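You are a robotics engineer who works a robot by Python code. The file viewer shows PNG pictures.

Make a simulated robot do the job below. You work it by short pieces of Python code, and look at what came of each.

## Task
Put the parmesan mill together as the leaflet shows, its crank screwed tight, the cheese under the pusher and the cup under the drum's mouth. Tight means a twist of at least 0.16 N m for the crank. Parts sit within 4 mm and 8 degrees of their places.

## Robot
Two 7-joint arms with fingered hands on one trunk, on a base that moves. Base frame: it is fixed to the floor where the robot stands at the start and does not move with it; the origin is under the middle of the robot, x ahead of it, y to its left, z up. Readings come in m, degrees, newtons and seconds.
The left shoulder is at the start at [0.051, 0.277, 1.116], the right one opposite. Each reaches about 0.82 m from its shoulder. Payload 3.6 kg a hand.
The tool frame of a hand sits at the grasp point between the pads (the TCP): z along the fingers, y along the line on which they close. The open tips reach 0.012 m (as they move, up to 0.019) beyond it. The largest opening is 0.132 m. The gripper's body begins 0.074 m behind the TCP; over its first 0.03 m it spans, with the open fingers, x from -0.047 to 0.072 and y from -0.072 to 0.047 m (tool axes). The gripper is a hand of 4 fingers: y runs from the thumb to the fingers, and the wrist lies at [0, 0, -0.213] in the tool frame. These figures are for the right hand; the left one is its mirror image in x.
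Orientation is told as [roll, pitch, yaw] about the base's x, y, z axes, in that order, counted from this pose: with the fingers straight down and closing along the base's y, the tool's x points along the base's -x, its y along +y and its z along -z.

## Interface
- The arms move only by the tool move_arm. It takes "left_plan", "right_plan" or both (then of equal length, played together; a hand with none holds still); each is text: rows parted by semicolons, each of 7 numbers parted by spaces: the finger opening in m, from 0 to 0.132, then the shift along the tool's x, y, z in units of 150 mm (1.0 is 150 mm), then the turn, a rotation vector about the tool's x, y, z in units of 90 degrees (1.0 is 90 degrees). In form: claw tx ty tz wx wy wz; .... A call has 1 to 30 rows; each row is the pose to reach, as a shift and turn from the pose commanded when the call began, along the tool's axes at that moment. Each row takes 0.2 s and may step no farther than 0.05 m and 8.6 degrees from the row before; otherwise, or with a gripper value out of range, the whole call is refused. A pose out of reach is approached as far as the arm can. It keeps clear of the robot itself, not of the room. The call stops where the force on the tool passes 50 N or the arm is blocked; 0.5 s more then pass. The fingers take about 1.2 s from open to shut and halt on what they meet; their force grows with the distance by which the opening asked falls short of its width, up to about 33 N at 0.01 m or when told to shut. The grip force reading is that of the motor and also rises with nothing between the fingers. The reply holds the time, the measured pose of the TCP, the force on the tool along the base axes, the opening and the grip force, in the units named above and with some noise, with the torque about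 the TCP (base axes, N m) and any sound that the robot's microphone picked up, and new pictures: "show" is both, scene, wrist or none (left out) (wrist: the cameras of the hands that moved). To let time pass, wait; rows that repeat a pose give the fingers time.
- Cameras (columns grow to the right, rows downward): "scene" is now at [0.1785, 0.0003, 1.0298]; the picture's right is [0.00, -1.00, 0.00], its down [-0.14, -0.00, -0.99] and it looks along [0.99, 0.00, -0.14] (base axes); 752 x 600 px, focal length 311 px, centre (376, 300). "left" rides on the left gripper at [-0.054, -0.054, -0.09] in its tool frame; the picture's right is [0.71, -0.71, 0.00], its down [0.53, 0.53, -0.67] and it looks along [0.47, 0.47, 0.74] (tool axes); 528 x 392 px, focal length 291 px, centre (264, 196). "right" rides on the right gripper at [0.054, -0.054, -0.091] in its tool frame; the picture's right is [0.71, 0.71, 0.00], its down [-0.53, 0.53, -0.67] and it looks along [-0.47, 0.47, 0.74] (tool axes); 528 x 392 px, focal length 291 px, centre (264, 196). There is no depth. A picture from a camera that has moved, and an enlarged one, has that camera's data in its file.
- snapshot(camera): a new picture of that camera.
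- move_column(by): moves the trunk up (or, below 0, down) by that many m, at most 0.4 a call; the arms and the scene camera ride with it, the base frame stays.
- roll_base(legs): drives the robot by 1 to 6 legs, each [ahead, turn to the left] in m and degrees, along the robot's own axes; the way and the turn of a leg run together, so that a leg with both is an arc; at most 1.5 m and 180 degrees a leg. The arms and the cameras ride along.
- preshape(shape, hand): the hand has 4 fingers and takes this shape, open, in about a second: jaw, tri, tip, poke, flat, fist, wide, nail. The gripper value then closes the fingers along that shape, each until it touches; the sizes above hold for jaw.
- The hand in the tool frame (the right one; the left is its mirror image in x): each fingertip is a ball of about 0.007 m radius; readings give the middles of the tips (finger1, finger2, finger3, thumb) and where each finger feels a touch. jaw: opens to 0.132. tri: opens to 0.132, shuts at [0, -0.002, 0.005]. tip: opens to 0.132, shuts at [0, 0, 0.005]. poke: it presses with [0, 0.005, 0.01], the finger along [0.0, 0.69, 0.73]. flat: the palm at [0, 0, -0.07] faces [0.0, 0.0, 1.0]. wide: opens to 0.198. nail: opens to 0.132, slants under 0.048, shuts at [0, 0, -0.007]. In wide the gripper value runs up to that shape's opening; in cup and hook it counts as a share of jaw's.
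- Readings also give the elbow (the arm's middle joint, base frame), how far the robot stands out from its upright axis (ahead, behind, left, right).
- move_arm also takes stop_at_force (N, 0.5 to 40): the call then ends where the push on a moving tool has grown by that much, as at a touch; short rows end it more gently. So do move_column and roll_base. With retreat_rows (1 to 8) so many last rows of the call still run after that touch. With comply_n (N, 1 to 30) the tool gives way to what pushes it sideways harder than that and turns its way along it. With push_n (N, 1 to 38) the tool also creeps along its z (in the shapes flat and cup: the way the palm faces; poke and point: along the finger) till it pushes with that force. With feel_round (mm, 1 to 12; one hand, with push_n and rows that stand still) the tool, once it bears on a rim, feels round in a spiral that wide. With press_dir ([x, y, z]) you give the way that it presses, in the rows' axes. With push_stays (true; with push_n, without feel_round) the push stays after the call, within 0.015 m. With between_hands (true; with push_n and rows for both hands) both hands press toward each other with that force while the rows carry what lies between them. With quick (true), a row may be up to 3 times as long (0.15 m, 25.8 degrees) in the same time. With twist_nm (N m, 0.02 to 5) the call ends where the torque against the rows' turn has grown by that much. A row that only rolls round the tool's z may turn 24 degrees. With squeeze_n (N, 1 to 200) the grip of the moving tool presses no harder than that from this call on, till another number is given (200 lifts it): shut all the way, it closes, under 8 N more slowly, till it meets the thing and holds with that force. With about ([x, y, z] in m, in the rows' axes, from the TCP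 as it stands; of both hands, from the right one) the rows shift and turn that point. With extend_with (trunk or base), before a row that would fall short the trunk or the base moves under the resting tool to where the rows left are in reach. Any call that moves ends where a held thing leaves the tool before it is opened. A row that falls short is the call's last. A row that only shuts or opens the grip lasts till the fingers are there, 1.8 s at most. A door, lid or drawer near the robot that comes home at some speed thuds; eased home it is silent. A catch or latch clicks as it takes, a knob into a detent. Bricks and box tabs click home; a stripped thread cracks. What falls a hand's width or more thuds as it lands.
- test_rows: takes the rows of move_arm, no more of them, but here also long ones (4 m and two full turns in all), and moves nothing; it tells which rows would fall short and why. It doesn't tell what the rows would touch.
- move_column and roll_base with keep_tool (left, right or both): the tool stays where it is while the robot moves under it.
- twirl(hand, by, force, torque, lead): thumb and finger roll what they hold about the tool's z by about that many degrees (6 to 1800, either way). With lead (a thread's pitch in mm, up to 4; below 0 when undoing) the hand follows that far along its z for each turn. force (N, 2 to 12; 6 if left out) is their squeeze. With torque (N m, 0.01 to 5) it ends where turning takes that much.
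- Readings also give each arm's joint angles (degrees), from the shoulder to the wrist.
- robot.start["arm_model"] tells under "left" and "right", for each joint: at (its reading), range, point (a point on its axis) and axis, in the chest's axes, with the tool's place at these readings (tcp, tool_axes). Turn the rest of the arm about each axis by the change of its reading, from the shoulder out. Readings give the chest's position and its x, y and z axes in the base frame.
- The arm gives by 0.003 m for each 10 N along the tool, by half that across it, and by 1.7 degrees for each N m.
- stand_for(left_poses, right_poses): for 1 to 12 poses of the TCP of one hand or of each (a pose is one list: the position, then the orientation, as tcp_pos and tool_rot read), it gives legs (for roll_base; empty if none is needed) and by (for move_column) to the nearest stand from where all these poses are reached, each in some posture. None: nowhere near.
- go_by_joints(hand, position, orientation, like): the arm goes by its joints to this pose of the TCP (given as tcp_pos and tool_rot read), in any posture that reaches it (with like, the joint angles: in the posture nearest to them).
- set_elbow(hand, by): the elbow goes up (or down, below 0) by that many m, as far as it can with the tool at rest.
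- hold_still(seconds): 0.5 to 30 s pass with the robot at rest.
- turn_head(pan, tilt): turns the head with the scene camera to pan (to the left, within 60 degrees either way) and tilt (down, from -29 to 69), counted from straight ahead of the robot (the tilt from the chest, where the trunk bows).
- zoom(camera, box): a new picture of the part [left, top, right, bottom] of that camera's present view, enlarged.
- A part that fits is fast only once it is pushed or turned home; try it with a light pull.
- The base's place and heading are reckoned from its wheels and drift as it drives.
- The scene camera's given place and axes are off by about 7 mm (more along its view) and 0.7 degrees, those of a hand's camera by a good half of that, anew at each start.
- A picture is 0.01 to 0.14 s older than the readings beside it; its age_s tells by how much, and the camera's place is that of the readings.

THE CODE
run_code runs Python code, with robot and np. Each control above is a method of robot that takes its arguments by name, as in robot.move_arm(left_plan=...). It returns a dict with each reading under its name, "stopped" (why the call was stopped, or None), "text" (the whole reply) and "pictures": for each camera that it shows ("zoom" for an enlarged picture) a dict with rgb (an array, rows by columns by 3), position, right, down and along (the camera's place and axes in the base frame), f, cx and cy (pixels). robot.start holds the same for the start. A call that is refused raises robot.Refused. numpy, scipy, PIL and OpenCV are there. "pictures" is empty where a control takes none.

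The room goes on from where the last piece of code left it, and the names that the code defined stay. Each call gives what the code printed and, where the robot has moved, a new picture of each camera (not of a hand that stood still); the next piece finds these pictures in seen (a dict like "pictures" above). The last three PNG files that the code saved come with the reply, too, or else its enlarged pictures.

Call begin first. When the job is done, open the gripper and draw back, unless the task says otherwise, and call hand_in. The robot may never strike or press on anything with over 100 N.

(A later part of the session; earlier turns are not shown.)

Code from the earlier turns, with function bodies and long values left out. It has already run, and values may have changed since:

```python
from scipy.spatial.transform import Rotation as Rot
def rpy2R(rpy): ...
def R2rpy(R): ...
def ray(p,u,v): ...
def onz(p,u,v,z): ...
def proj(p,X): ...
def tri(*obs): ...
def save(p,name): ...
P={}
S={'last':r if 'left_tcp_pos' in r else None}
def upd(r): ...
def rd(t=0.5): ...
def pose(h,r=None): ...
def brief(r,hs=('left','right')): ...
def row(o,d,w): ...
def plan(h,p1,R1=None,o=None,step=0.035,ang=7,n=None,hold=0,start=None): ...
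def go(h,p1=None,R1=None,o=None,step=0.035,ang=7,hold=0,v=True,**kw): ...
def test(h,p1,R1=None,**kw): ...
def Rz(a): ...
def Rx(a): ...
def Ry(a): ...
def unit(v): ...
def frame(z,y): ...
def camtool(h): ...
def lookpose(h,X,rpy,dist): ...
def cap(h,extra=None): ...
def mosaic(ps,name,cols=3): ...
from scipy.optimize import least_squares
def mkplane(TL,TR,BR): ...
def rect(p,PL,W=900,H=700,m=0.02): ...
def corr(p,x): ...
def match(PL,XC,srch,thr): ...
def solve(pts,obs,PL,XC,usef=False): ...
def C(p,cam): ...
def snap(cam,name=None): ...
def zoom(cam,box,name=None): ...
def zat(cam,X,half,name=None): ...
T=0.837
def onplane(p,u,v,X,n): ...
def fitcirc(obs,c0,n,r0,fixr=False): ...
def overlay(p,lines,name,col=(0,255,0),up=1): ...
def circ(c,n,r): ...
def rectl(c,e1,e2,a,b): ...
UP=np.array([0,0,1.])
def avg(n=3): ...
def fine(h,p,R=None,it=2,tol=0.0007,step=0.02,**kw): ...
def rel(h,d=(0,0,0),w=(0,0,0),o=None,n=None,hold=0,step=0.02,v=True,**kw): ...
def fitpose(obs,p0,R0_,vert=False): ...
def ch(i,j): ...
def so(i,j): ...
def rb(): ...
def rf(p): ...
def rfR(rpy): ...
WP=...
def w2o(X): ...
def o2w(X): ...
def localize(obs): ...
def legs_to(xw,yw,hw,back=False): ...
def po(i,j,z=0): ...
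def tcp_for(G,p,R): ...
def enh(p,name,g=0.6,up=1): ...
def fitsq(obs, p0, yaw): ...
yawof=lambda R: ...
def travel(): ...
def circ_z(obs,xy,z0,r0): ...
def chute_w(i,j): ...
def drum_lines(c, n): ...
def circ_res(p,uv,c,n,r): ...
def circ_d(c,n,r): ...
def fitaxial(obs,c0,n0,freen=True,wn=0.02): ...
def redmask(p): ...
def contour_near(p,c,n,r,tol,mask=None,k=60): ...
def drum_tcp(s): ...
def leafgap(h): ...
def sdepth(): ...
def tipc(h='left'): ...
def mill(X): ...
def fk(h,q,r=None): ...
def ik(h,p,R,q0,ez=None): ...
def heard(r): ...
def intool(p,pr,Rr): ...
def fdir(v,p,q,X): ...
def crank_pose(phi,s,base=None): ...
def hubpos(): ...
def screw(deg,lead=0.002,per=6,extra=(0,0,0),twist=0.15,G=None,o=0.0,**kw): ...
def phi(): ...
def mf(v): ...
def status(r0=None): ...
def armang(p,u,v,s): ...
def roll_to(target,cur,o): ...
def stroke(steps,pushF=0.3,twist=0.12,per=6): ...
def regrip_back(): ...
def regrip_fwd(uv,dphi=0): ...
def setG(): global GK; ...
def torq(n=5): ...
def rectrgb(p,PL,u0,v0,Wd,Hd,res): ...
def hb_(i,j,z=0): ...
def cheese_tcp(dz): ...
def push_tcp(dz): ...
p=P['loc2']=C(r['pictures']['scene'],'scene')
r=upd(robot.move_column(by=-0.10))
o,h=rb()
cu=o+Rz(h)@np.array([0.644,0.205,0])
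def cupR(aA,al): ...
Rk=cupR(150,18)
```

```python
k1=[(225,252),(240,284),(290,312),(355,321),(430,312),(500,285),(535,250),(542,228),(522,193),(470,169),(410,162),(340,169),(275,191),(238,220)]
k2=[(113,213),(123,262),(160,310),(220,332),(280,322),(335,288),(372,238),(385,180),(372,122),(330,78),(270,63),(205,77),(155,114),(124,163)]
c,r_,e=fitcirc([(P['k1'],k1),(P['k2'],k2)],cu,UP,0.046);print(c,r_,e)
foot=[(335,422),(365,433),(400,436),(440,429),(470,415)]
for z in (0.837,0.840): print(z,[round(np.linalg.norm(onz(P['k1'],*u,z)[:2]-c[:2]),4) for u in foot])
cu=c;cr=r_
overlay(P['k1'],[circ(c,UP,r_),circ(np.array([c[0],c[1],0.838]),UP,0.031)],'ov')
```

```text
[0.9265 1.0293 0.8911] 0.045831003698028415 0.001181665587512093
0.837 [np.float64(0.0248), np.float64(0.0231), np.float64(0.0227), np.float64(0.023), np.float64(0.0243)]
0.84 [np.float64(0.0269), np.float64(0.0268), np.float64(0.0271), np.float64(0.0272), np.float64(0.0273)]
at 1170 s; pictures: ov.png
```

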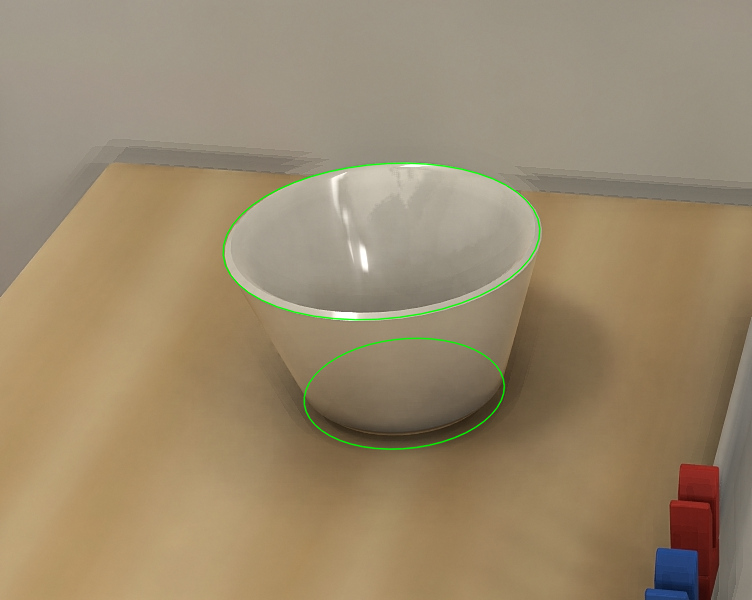

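```python
aP=Rz(150)@np.array([1.,0,0])
tc=cu+[0,0,-0.0167]-0.003*aP-0.005*Rk[:,2]
fine('left',tc-Rk[:,2]*0.04,Rk)
fine('left',tc,Rk,step=0.01,stop_at_force=3)
zat('scene',cu-[0,0,0.0],0.09,'k3')
```

```text
left at [0.9174 1.0352 0.9164] err [ 0.4  0.4 -0.8] deg 0.17 F [-0.01, -0.06, 0.1] M [0.0, 0.003, -0.007] w 0.1245
left at [0.929  1.0294 0.8796] err [1.3 0.8 0.5] deg 0.35 F [-0.11, 0.01, 0.07] M [-0.01, 0.007, -0.003] w 0.1245
at 1180 s; pictures: scene, left, 1314_zoom.png
```

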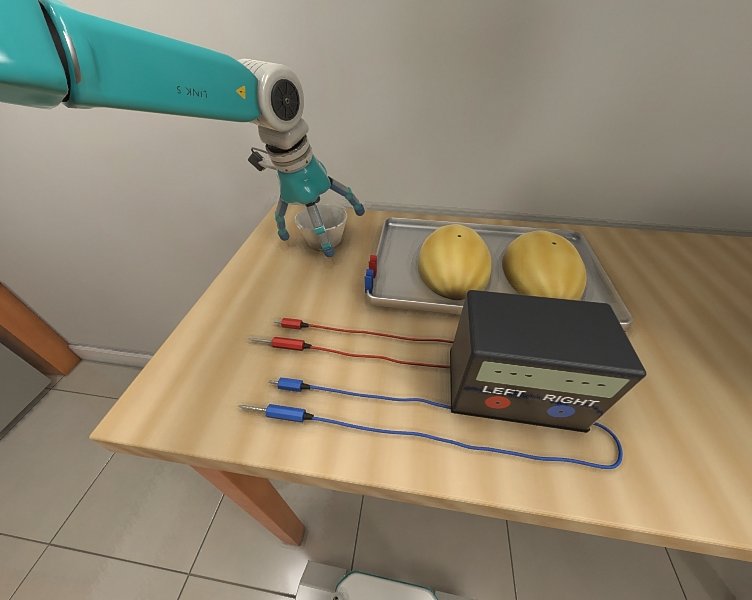

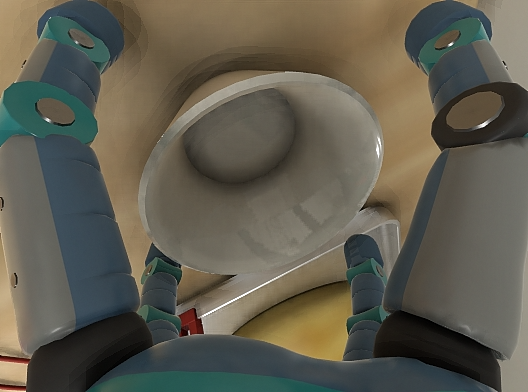

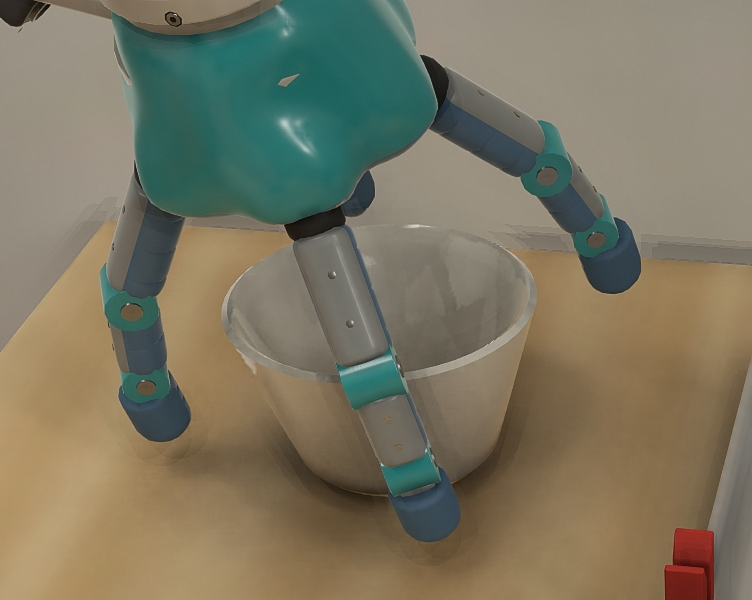

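```python
P['k4']=snap('left')
r=rel('left',o=0.095,hold=1,squeeze_n=6)
r=rel('left',o=0.0,hold=2,squeeze_n=6);print(heard(r))
print(r['left_fingertips'])
zat('scene',cu-[0,0,0.0],0.09,'k5')
P['k6']=snap('left')
```

```text
t 1181.5 stopped: None
  left [0.929, 1.0292, 0.8797] [-12.7, 12.8, 103.8] F [-0.1, -0.6, -0.3] M [0.01, 0.01, -0.03] w 0.0936 g 0.1
    q [62.5, 21.9, -64.2, 37.2, -110.0, 55.2, 50.1] elb [0.6316, 1.1915, 1.1793]
  # left joints allow a turn about the tool's z of: [220.0, -120.0]
t 1182.8 stopped: None
  left [0.9292, 1.0294, 0.8796] [-12.6, 12.8, 103.8] F [-0.1, 0.4, 0.5] M [0.01, -0.01, -0.01] w 0.0802 g 5.6
    q [62.5, 21.9, -64.2, 37.1, -110.0, 55.2, 50.1] elb [0.6316, 1.1915, 1.1793]
  # left_touch: [[-0.0422, 0.001, 0.0047], [0.0004, 0.0412, 0.005], [0.0436, 0.0008, -0.0001], [0.0003, -0.0453, -0.0025]]
  # left joints allow a turn about the tool's z of: [220.0, -120.0]
[]
[[-0.0465, 0.0005, 0.0054], [0.0, 0.0447, 0.0056], [0.0462, -0.0006, 0.0059], [-0.0006, -0.0481, 0.0042]]
at 1183 s; pictures: scene, left, 1320_zoom.png
```

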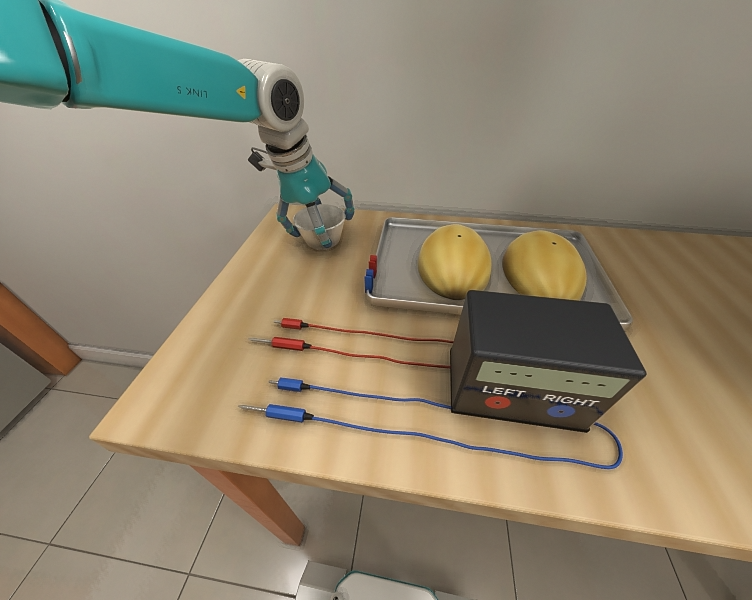

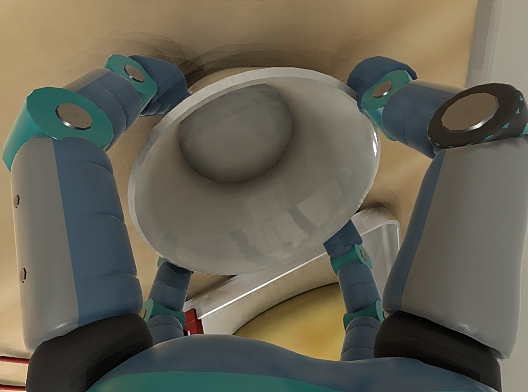

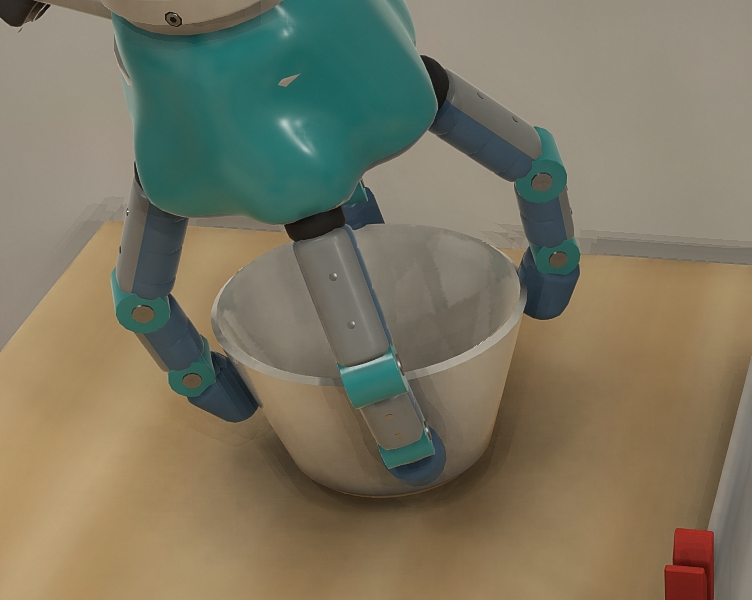

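```python
r=rel('left',d=(0,0,0.025),step=0.006);print(heard(r))
r=rel('left',d=(-0.10,0.01,0.10),step=0.02);print(heard(r))
r=upd(robot.hold_still(seconds=2));brief(r,('left',))
pL,RL_=pose('left')
zat('scene',pL,0.08,'k7')
P['k8']=zoom('left',[110,55,400,290],'k8')
```

```text
t 1184.3 stopped: None
  left [0.9289, 1.0283, 0.9042] [-12.6, 12.7, 103.3] F [0.5, 1.1, -1.2] M [0.01, -0.02, 0.02] w 0.0802 g 6.6
    q [63.6, 25.3, -64.4, 43.6, -110.3, 58.3, 53.1] elb [0.6405, 1.2093, 1.1871]
  # left_touch: [[-0.042, 0.0016, 0.0048], [0.0, 0.0411, 0.0052], [0.0438, 0.0007, 0.0004], [-0.0005, -0.0446, -0.0019]]
  # left joints allow a turn about the tool's z of: [220.0, -120.0]
[]
t 1186.3 stopped: None
  left [0.8271, 1.0385, 1.004] [-12.6, 12.8, 103.3] F [0.2, 0.4, -1.8] M [0.01, -0.01, 0.02] w 0.0802 g 6.3
    q [61.9, 47.0, -63.3, 93.4, -114.7, 73.1, 81.5] elb [0.6225, 1.3193, 1.2304]
  # left_touch: [[-0.041, 0.0011, 0.0046], [0.0005, 0.04, 0.0057], [0.0444, 0.001, 0.0002], [0.0005, -0.0449, -0.0018]]
  # left joints allow a turn about the tool's z of: [260.0, -120.0]
[]
t 1188.3 stopped: None
  left [0.8272, 1.0382, 1.0035] [-12.5, 12.7, 103.2] F [0.5, -0.6, -1.0] M [0.04, 0.02, 0.0] w 0.0803 g 6.2
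    q [61.9, 47.0, -63.3, 93.2, -114.6, 73.0, 81.4] elb [0.6225, 1.3193, 1.2304]
  # left_touch: [[-0.0409, 0.0013, 0.0059], [0.0, 0.0415, 0.0052], [0.0439, 0.0007, 0.0008], [-0.0005, -0.0451, -0.0018]]
at 1188 s; pictures: scene, left, 1327_zoom.png, 1328_zoom.png
```

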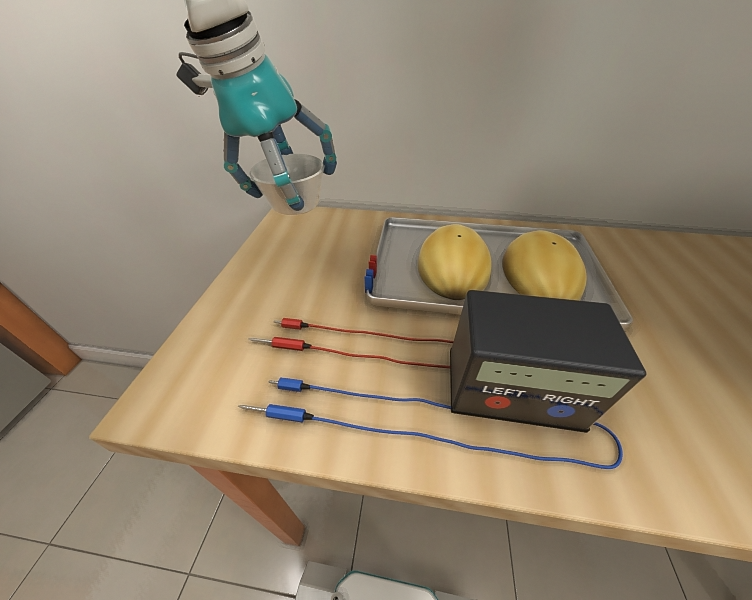

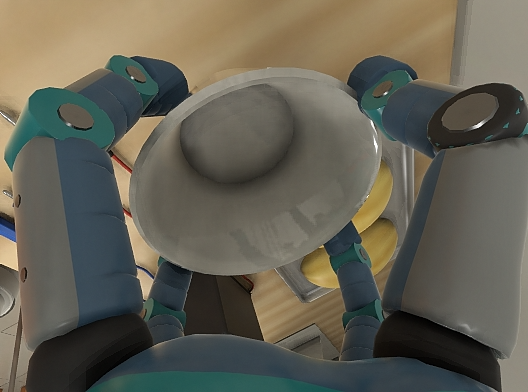

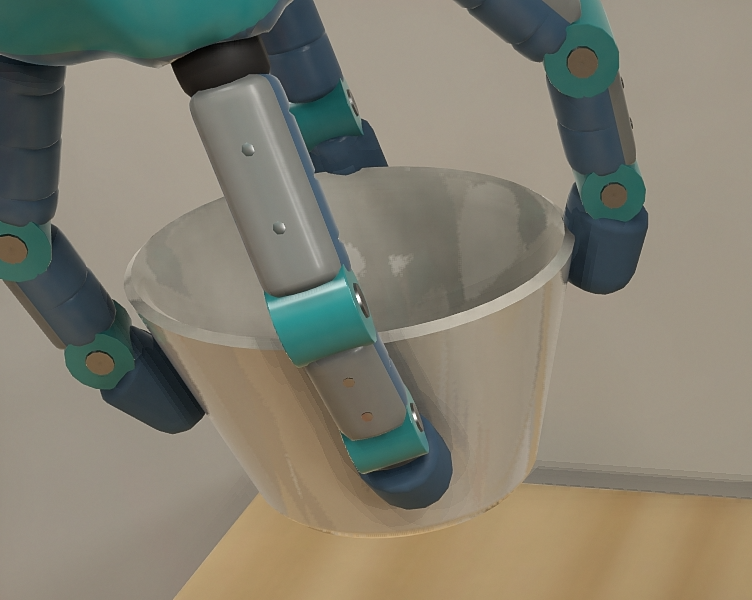

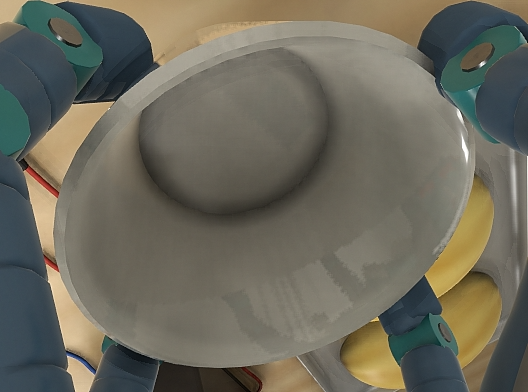

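```python
r7=[(124,278),(135,304),(170,331),(235,347),(420,334),(500,307),(555,267),(574,235),(558,206),(500,179),(410,167),(190,211),(148,241)]
f7=[(290,520),(330,534),(390,538),(440,529),(480,513)]
r8=[(54,225),(62,275),(92,321),(170,363),(225,368),(300,355),(375,318),(430,268),(463,213),(475,155),(400,37),(320,21),(250,27),(170,56),(100,118),(68,170)]
c,n=fitaxial([(P['k7'],0,0.0458,r7),(P['k8'],0,0.0458,r8)],pL+[0,0,0.011],UP)
print(c,n,np.degrees(np.arccos(n[2])))
c,n=fitaxial([(P['k7'],0,0.0458,r7),(P['k8'],0,0.0458,r8),(P['k7'],-0.051,0.027,f7)],pL+[0,0,0.011],UP)
print(c,n,np.degrees(np.arccos(n[2])))
Gc=RL_.T@(c-pL);Gn=RL_.T@n;print(Gc,Gn)
go('left',np.array([0.72,1.06,1.19]),RL_,step=0.025,v=False)
r=upd(robot.move_column(by=0.10));print(r['stopped'],r['chest position'],pose('left')[0],pose('right')[0])
# turn the cup about the vertical so the hand leans to the robot's left, as needed at the mill
o,h=rb();Rt=Rz(h+90-150)@RL_
go('left',rf([0.40,0.20,1.29]),Rt,step=0.025,ang=5)
print(S['last']['stands out'])
```

```text
rms mm 0.55 max 1.31
[0.8249 1.0407 1.0148] [-0.0103  0.0148  0.9998] 1.0358512470886747
rms mm 0.53 max 1.39
[0.825  1.0407 1.0149] [-0.0106  0.0135  0.9999] 0.9826487661392049
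[-0.0004 -0.001  -0.0118] [ 0.2046 -0.2048 -0.9572]
None [0.2653, 0.9314, 1.3837] [0.7215 1.0586 1.2895] [0.5881 0.6928 1.2983]
t 1195.6 stopped: None
  left [0.6913, 1.069, 1.291] [-12.3, 12.4, 34.6] F [0.9, 0.3, -0.4] M [0.0, -0.02, 0.0] w 0.0795 g 5.7
    q [66.0, 61.6, -38.8, 114.0, -76.9, 96.1, 22.0] elb [0.6048, 1.3807, 1.3875]
  # left_touch: [[-0.0418, 0.0015, 0.0051], [-0.0001, 0.0413, 0.0052], [0.0438, 0.0014, 0.0], [-0.0002, -0.0448, -0.0033]]
  # left joints allow a turn about the tool's z of: [190.0, -150.0]
    err mm [-1.6  0.4  1. ] deg 0.4
[0.509, 0.252, 0.571, 0.519]
at 1196 s; pictures: scene, right, left
```

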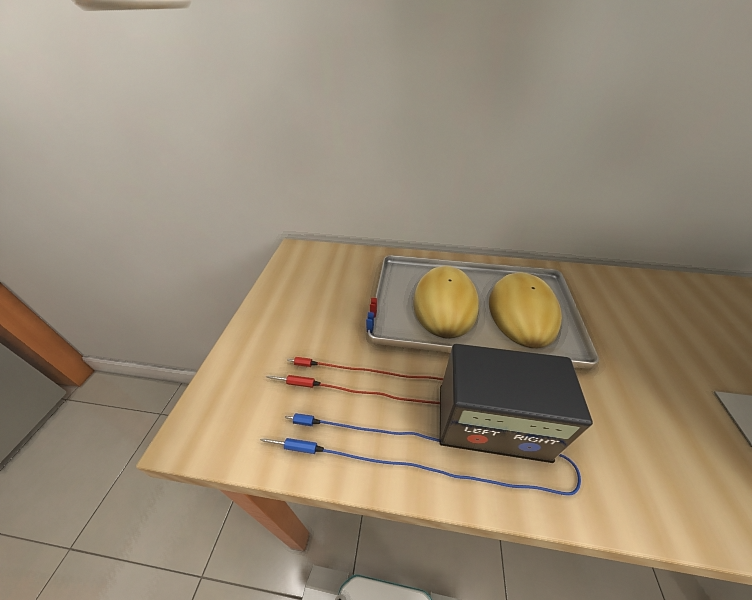

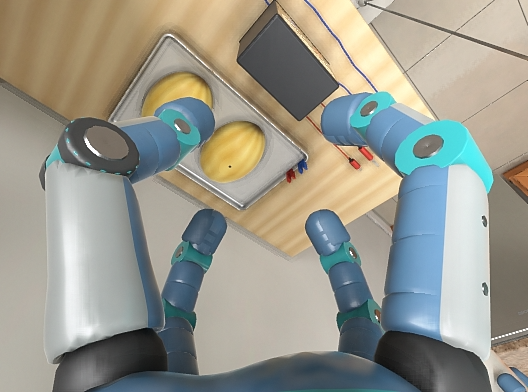

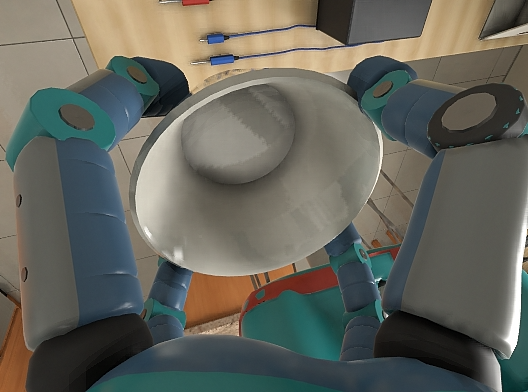

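```python
r=upd(robot.roll_base(legs=[[-0.12,0]]));print(r['stopped'])
L=legs_to(0.04,-0.33,0,back=True);print(L)
r=upd(robot.roll_base(legs=L));print(r['stopped'],r['robot x, y, heading'],r['left_gripper_width'],heard(r))
r=upd(robot.turn_head(pan=35,tilt=35));P['loc']=C(r['pictures']['scene'],'scene')
for k in ('LTL','LTR','LBR','LBL'): print(k,proj(P['loc'],w2o(WP[k])))
```

```text
None
[[0, 93.23096376164096], [-1.2316398525172094, 0], [0, -86.94290529762243]]
None [0.0795, -0.2545, -0.3] 0.0793 []
LTL [237.1649 184.1904]
LTR [384.4177 236.1417]
LBR [319.4544 420.7734]
LBL [207.7503 314.4407]
at 1214 s; pictures: scene, right, left
```

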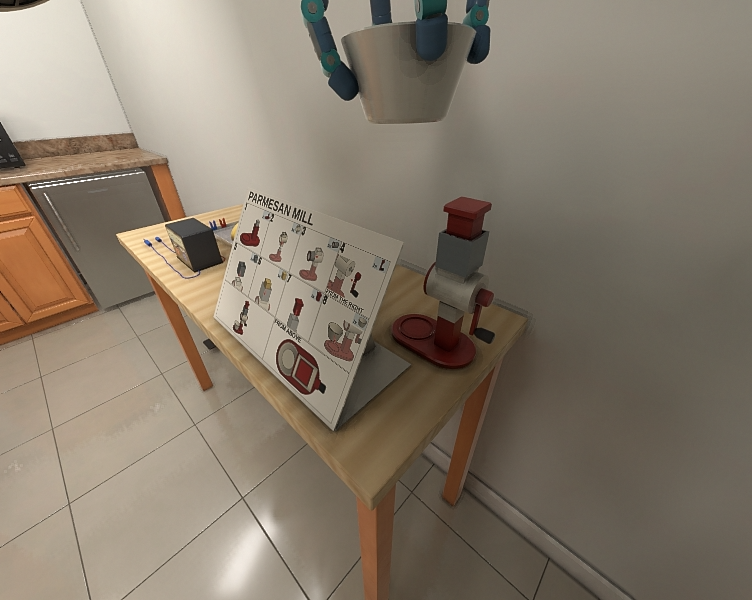

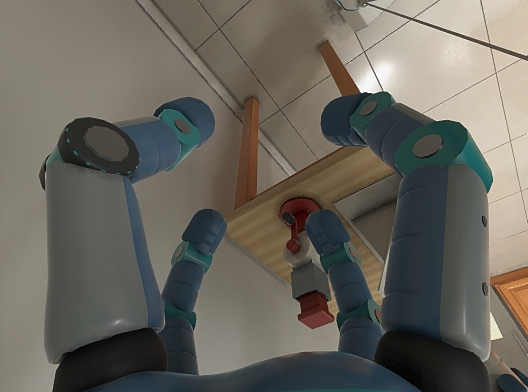

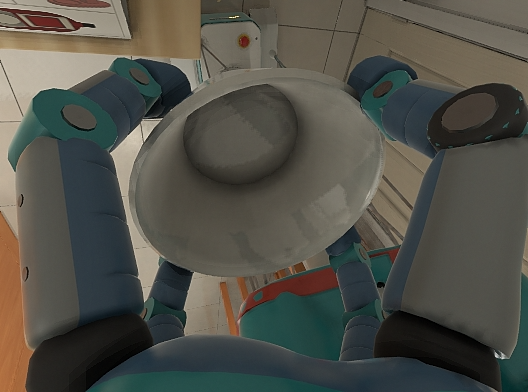

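```python
p=P['loc']
localize([(p,'LTL',(249,190)),(p,'LTR',(403,241)),(p,'LBR',(334,431)),(p,'LBL',(214,317))])
go('left',rf([0.36,0.22,1.29]),pose('left')[1],step=0.02,v=False)
L=legs_to(0.25,-0.355,0);print(L)
r=upd(robot.roll_base(legs=L));print(r['stopped'],r['robot x, y, heading'],r['stands out'])
r=upd(robot.turn_head(pan=45,tilt=45));P['loc']=C(r['pictures']['scene'],'scene')
for k in ('LTL','LTR','LBR','LBL'): print(k,proj(P['loc'],w2o(WP[k])))
```

```text
drift [ 0.0003  0.0258 -2.9882] res [-1.8 -3.8  0.3  0.4 -0.4 -0.   2.1  1.5] robot in world [ 0.0898 -0.2725  0.    ] 2.5881734204584665
[[0, -29.863078167375136], [0.18004290617906357, 0], [0, 27.27490474691669]]
None [0.2374, -0.3482, -2.7] [0.468, 0.258, 0.594, 0.521]
LTL [186.0473 111.8133]
LTR [302.4246 187.7086]
LBR [243.7526 386.4894]
LBL [171.2459 258.4782]
at 1221 s; pictures: scene, right, left
```

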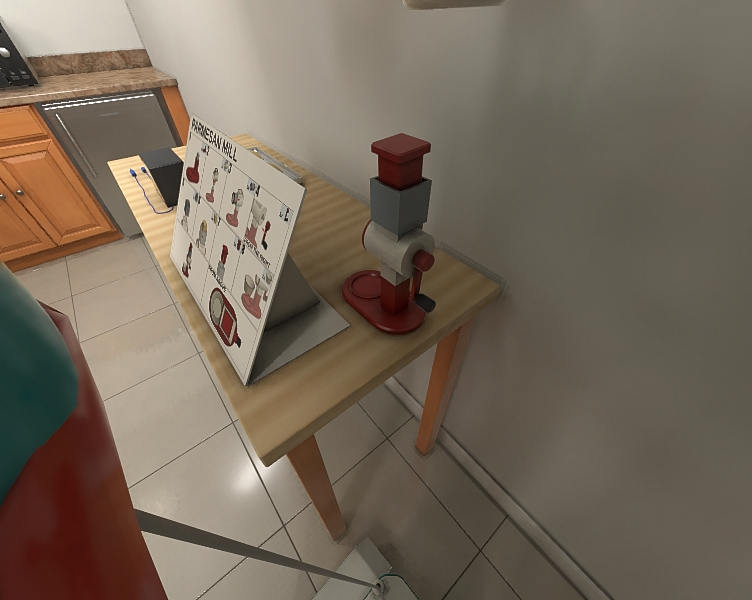

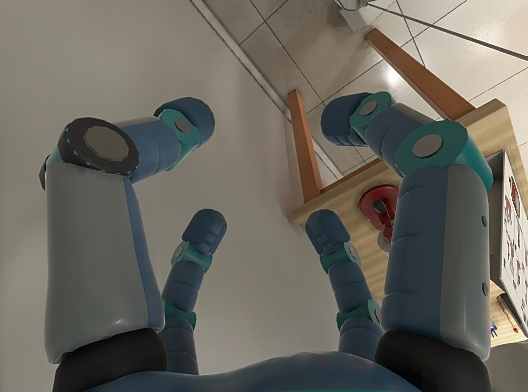

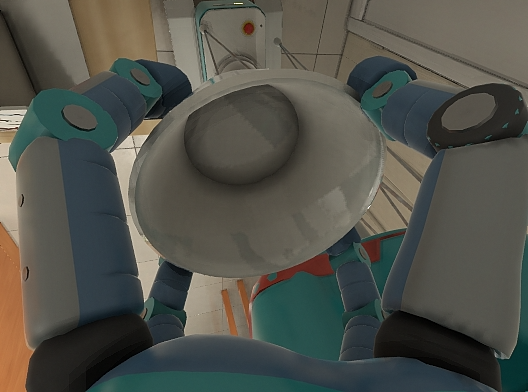

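```python
p=P['loc']
localize([(p,'LTL',(192,116)),(p,'LTR',(306,188)),(p,'LBR',(246,386)),(p,'LBL',(170,257))])
r=upd(robot.roll_base(legs=[[0.06,0]]));print(r['stopped'],r['robot x, y, heading'])
r=upd(robot.turn_head(pan=48,tilt=48))
hw_=w2o(WP['HP'])
zat('scene',np.array([hw_[0],hw_[1],1.09]),0.06,'m1')
zat('scene',np.array([hw_[0],hw_[1]+0.05,0.87]),0.09,'m2')
print(hw_,w2o(WP['LTR']),w2o(WP['LTL']))
```

```text
drift [ 0.0025  0.0251 -3.2578] res [-2.9 -4.3 -0.1 -0.   0.1  0.6  3.7  1.2] robot in world [ 0.2558 -0.3593  0.    ] 0.5578102430818408
None [0.2978, -0.3494, -2.9]
[ 0.7016 -0.0337  1.0387] [0.5784 0.0002 1.1061] [0.6298 0.4012 1.1113]
at 1223 s; pictures: scene, right, left, 1345_zoom.png, 1347_zoom.png
```

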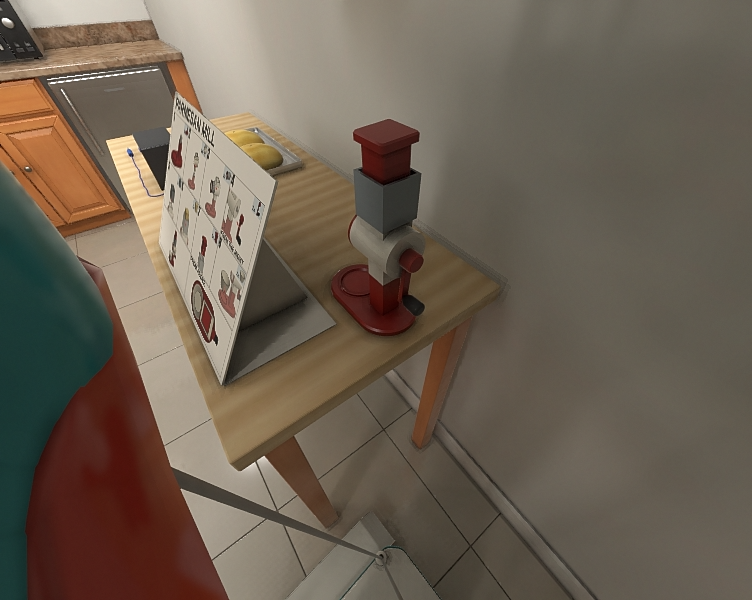

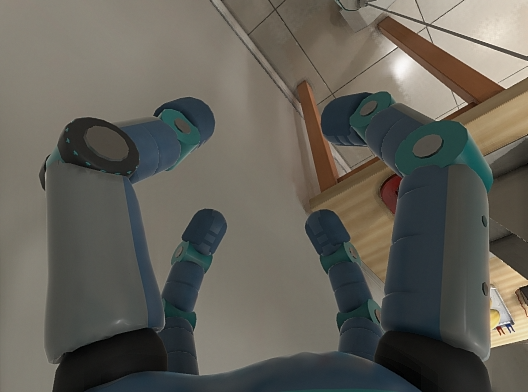

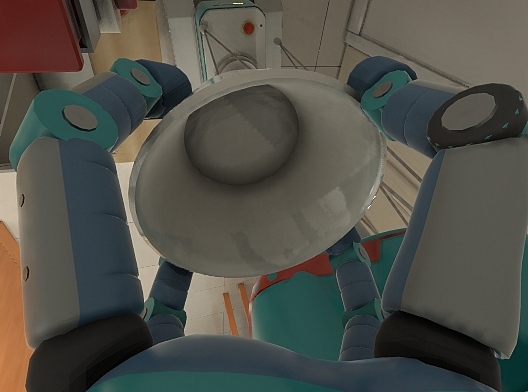

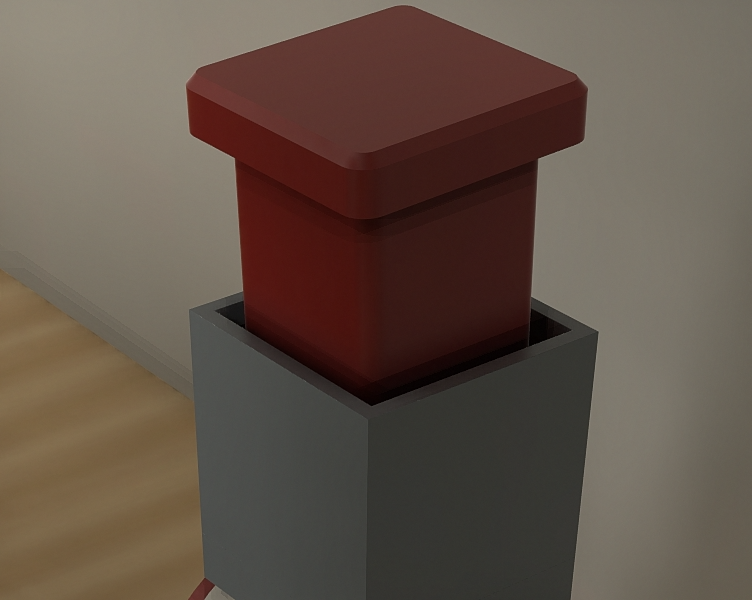

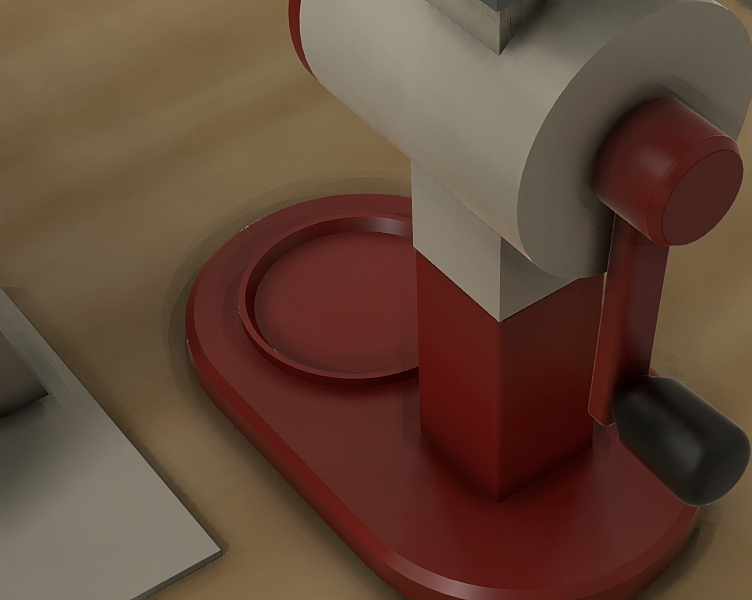

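```python
c=np.array([onz(P['m1'],*u,1.0885) for u in [(189,310),(368,420),(599,331)]]);ht=(c[0]+c[2])/2
e2=c[0]-c[1];e=c[2]-c[1];print(ht,np.linalg.norm(e),np.linalg.norm(e2));hy=(np.degrees(np.arctan2(e[1],e[0]))+np.degrees(np.arctan2(e2[1],e2[0]))-90)/2;print(hy)
A=Rz(hy+90)@np.array([1.,0,0]);Xf=Rz(hy)@np.array([1.,0,0])
pts=[(245,297),(256,334),(295,364),(350,373),(410,364),(360,217),(305,229),(262,260),(408,222)]
for z in (0.855,0.858,0.861):
    X=np.array([onz(P['m2'],*u,z) for u in pts])
    s=least_squares(lambda x:np.linalg.norm(X[:,:2]-x[:2],axis=1)-x[2],[*X.mean(0)[:2],0.03])
    d=np.array([*s.x[:2],0])-[ht[0],ht[1],0];print(z,s.x,'s',d@A,'x',d@Xf,np.abs(s.fun).max())
ring=np.array([ht[0],ht[1],0.853])+0.0715*A
pL,RL_=pose('left');print(R2rpy(RL_),RL_@Gn)
Rp=Rz(hy+90-150)@Rk
print(test('left',ring+0.10*A+[0,0,0.38],Rp)['stopped'],test('left',ring+[0,0,0.04],Rp)['stopped'])
print(S['last']['left_elbow'],S['last']['chest position'])
```

```text
[ 0.7003 -0.0389  1.0885] 0.057478788544732484 0.05697704778233999
-7.252449246750217
0.855 [0.7114 0.0349 0.0353] s 0.07458909500203573 x 0.001632168050122411 0.0005918390283273581
0.858 [0.7093 0.0325 0.035 ] s 0.07193355254852106 x -0.0001150297135234261 0.0005873781409189219
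0.861 [0.7072 0.0301 0.0348] s 0.06927801009520265 x -0.0018622274772049823 0.0005829172535983321
[-12.5  12.4  40.7] [0.0031 0.0122 0.9999]
every row is in reach
left fingertips at the last pose, as now bent (base frame): [[0.757, 0.156, 1.219], [0.695, 0.164, 1.219], [0.686, 0.104, 1.238], [0.752, 0.094, 1.239]]
every row is in reach
left fingertips at the last pose, as now bent (base frame): [[0.744, 0.057, 0.879], [0.683, 0.065, 0.879], [0.674, 0.005, 0.898], [0.739, -0.005, 0.899]]
None None
[0.5565, 0.1616, 1.3926] [0.2979, -0.3497, 1.3831]
at 1223 s; pictures: scene
```

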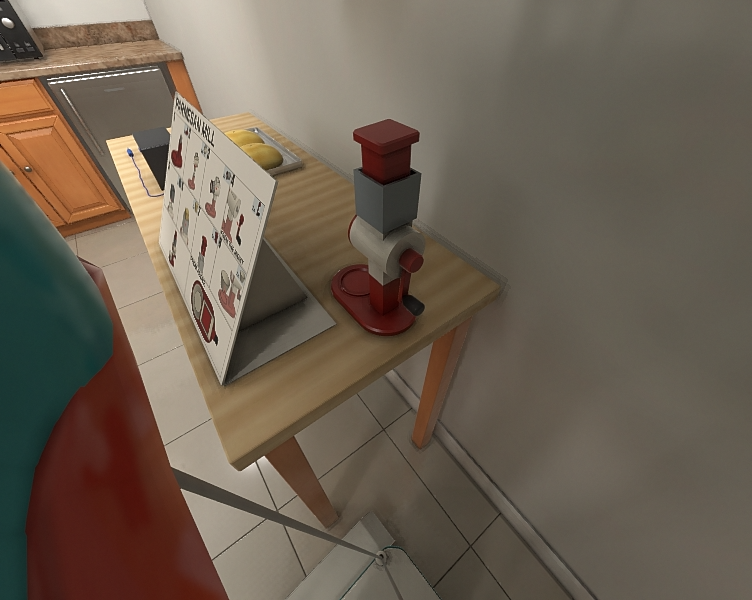

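```python
ring=np.array([0.7093,0.0325,0.853])
st=ring+0.07*A+0.005*Xf
go('left',np.array([st[0],st[1],1.28]),Rp,step=0.025)
print(leafgap('left'))
for z in (1.18,1.10,1.04):
    r=go('left',np.array([st[0],st[1],z]),Rp,step=0.02,v=False);print(z,r['stopped'],leafgap('left'),r['left_elbow'],r['chest position'])
    if r['stopped'] or leafgap('left')[0]<0.11: break
```

```text
t 1226.2 stopped: None
  left [0.723, 0.103, 1.2813] [-12.8, 12.7, 36.6] F [0.1, 0.3, -0.7] M [-0.01, 0.0, 0.0] w 0.0787 g 6.2
    q [42.1, 88.1, -25.4, 90.9, -69.0, 100.7, -30.8] elb [0.4563, 0.2214, 1.4122]
  # left_touch: [[-0.0417, 0.0012, 0.0048], [0.0, 0.0408, 0.0045], [0.042, 0.0008, 0.0023], [0.0003, -0.0444, -0.0053]]
  # left joints allow a turn about the tool's z of: [140.0, -200.0]
    err mm [-0.1  1.7  1.3] deg 0.3
(0.273, array([0.732, 0.168, 1.484]))
1.18 None (0.189, array([0.731, 0.166, 1.382])) [0.4456, 0.2229, 1.3757] [0.2975, -0.3498, 1.3841]
1.1 None (0.143, array([0.733, 0.166, 1.304])) [0.4494, 0.2211, 1.3384] [0.2976, -0.3498, 1.3841]
1.04 None (0.126, array([0.73 , 0.167, 1.243])) [0.4534, 0.2113, 1.3098] [0.2976, -0.3498, 1.3841]
at 1230 s; pictures: scene, left
```

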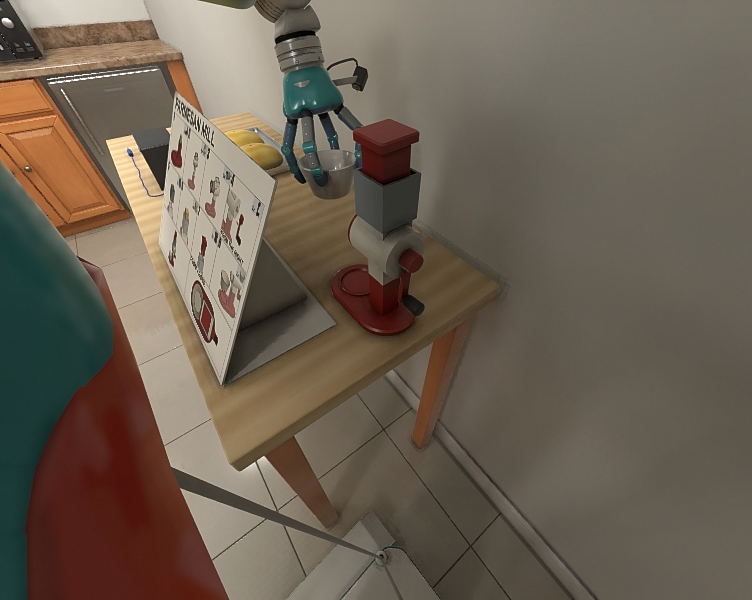

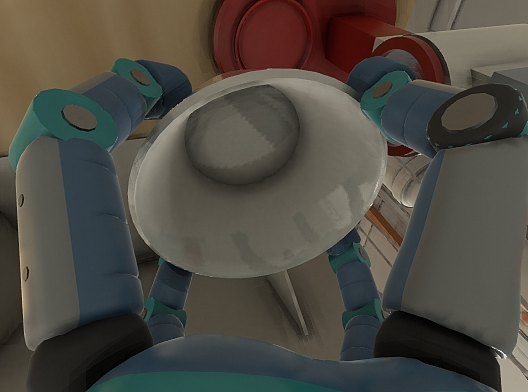

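```python
zoom('left',[200,0,340,104],'n1')
pL,RL_=pose('left');PL1=(pL,RL_)
zoom('left',[110,55,400,290],'n2')
zat('scene',pL,0.08,'n3')
r=upd(robot.set_elbow(hand='left',by=0.10));print(r['stopped'],r['left_elbow'],leafgap('left'),r['left_joint angles'])
for z in (0.99,0.95):
    r=go('left',np.array([st[0],st[1],z]),Rp,step=0.02,v=False);print(z,r['stopped'],leafgap('left'),r['left_elbow'],r['chest position'])
    if r['stopped'] or leafgap('left')[0]<0.10: break
```

```text
None [0.4936, 0.2056, 1.4058] (0.127, array([0.73 , 0.168, 1.242])) [55.4, 82.1, -87.0, 85.4, -61.9, 54.3, -48.8]
0.99 None (0.127, array([0.731, 0.166, 1.193])) [0.5037, 0.1974, 1.3734] [0.2971, -0.35, 1.4005]
0.95 None (0.12, array([0.733, 0.165, 1.152])) [0.5165, 0.1858, 1.3448] [0.297, -0.3501, 1.4006]
at 1236 s; pictures: scene, left, 1357_zoom.png, 1358_zoom.png, 1360_zoom.png
```

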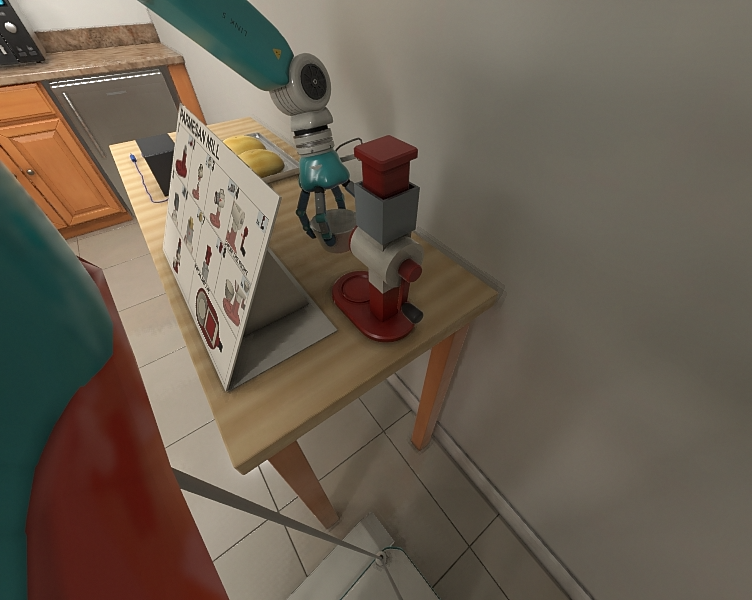

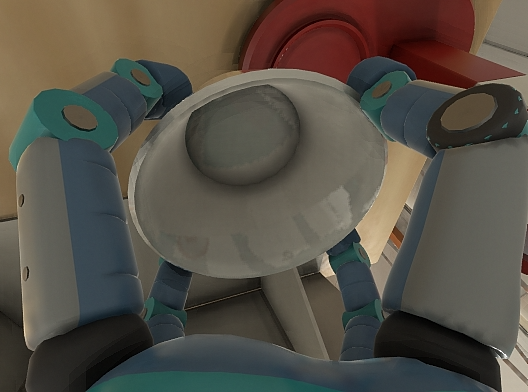

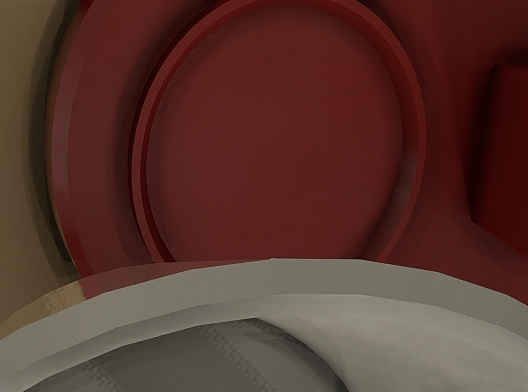

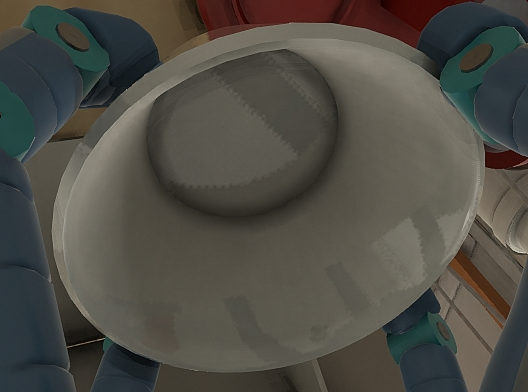

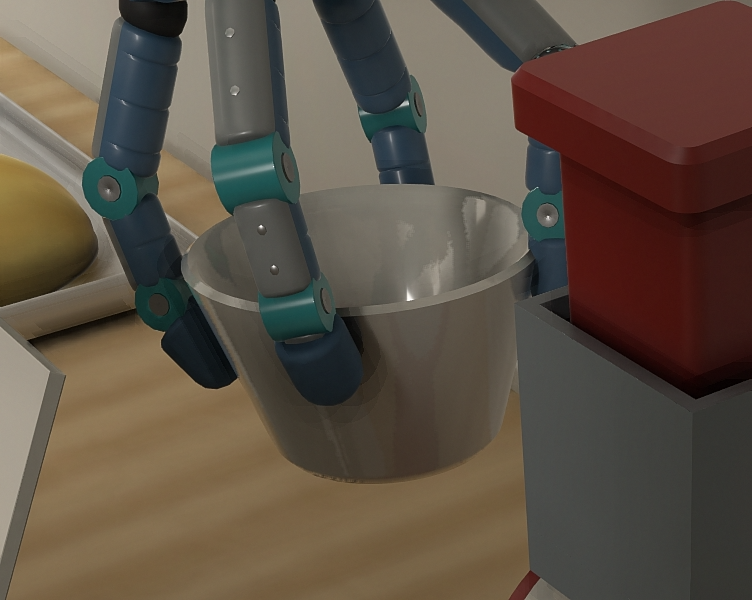

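```python
rn2=[(52,225),(60,278),(92,327),(165,366),(228,373),(305,361),(380,327),(440,270),(472,220),(485,168),(405,38),(325,23),(250,29),(170,58),(100,120),(68,168)]
rn3=[(181,268),(190,290),(225,311),(350,317),(410,311),(470,294),(515,270),(500,200),(455,188),(400,184),(320,190),(195,236)]
fn3=[(300,468),(335,479),(380,483),(420,480),(460,468)]
pL,RL_=PL1
c,n=fitaxial([(P['n2'],0,0.0458,rn2),(P['n3'],0,0.0458,rn3),(P['n3'],-0.051,0.027,fn3)],pL+[0,0,0.011],UP)
print(c,n,np.degrees(np.arccos(n[2])),'lean A',np.degrees(n@A),'X',np.degrees(n@Xf))
Gc=RL_.T@(c-pL);Gn=RL_.T@n;print(Gc,Gn)
po=[(132,165),(146,90),(205,0),(138,228),(427,135),(412,70),(365,3),(412,218)]
for z in (0.855,0.858,0.861):
    X=np.array([onz(P['n1'],*u,z) for u in po])
    s=least_squares(lambda x:np.linalg.norm(X[:,:2]-x[:2],axis=1)-x[2],[*X.mean(0)[:2],0.03]);print(z,s.x,np.abs(s.fun).max())
pn=snap('left')
overlay(P['n1'],[circ(np.array([*ring[:2],0.858]),UP,0.038),circ(np.array([*ring[:2],0.853]),UP,0.033)],'ov')
overlay(pn,[circ(np.array([*ring[:2],0.858]),UP,0.038)],'ov2')
```

```text
rms mm 0.6 max 1.81
[0.7223 0.105  1.0527] [0.0197 0.0612 0.9979] 3.683696284700373 lean A 3.618749612516877 X 0.6749688869851529
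[-0.0002 -0.0003 -0.0131] [ 0.1702 -0.1867 -0.9676]
0.855 [0.7097 0.033  0.0378] 0.0015106902154422494
0.858 [0.7106 0.0339 0.0373] 0.0014939222658565399
0.861 [0.7116 0.0349 0.0369] 0.0014771543160852219
at 1236 s; pictures: ov.png, ov2.png
```

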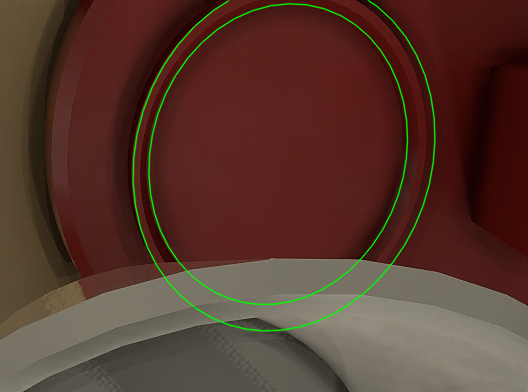

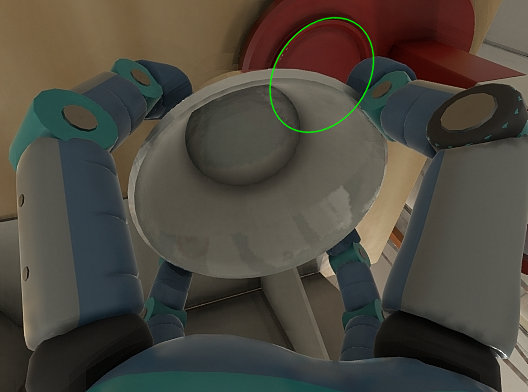

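```python
ring=np.array([0.7098,0.0332,0.853])
Rq=Rot.from_rotvec(np.radians(1.5)*np.cross(A,UP)).as_matrix()@Rp
print('cup axis',Rq@Gn,'hand',Rq[:,2])
Gf=Gc-0.051*Gn
def cup_tcp(ds,dz): return ring+ds*A+[0,0,dz]-Rq@Gf
r=go('left',cup_tcp(0.06,0.017),Rq,step=0.01,stop_at_force=3);print(leafgap('left'))
if not r['stopped']:
    r=go('left',cup_tcp(0.018,0.016),Rq,step=0.006,stop_at_force=2.2);print(leafgap('left'),heard(r))
zat('scene',ring+[0,0,0.07],0.11,'q1')
```

```text
cup axis [0.0157 0.0311 0.9994] hand [-0.0359 -0.2817 -0.9588]
t 1237.8 stopped: None
  left [0.7164, 0.0919, 0.9089] [-11.8, 11.7, 36.8] F [1.3, -0.1, -1.5] M [-0.01, -0.02, 0.03] w 0.0785 g 5.6
    q [44.8, 65.9, -87.7, 68.9, -63.6, 45.0, -54.5] elb [0.5192, 0.1752, 1.3181]
  # left_touch: [[-0.0404, 0.0008, 0.0053], [0.0001, 0.0398, 0.005], [0.0423, 0.0004, 0.0015], [-0.0004, -0.0448, -0.006]]
  # left joints allow a turn about the tool's z of: [120.0, -260.0]
    err mm [-1.   1.1  0.5] deg 0.3
(0.091, array([0.724, 0.152, 1.113]))
t 1240.0 stopped: None
  left [0.7101, 0.0488, 0.9071] [-11.9, 11.7, 36.3] F [-0.2, 0.0, -1.5] M [-0.03, 0.04, -0.01] w 0.0782 g 5.6
    q [47.2, 65.2, -90.7, 76.0, -69.3, 41.3, -44.6] elb [0.527, 0.1709, 1.3227]
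  # left_touch: [[-0.0397, 0.0005, 0.0047], [-0.0005, 0.0399, 0.0052], [0.0426, 0.0012, 0.0026], [-0.0003, -0.0451, -0.0057]]
  # left joints allow a turn about the tool's z of: [130.0, -260.0]
    err mm [-2.  -0.3 -0.3] deg 0.3
(0.092, array([0.718, 0.109, 1.111])) []
at 1240 s; pictures: scene, left, 1369_zoom.png
```

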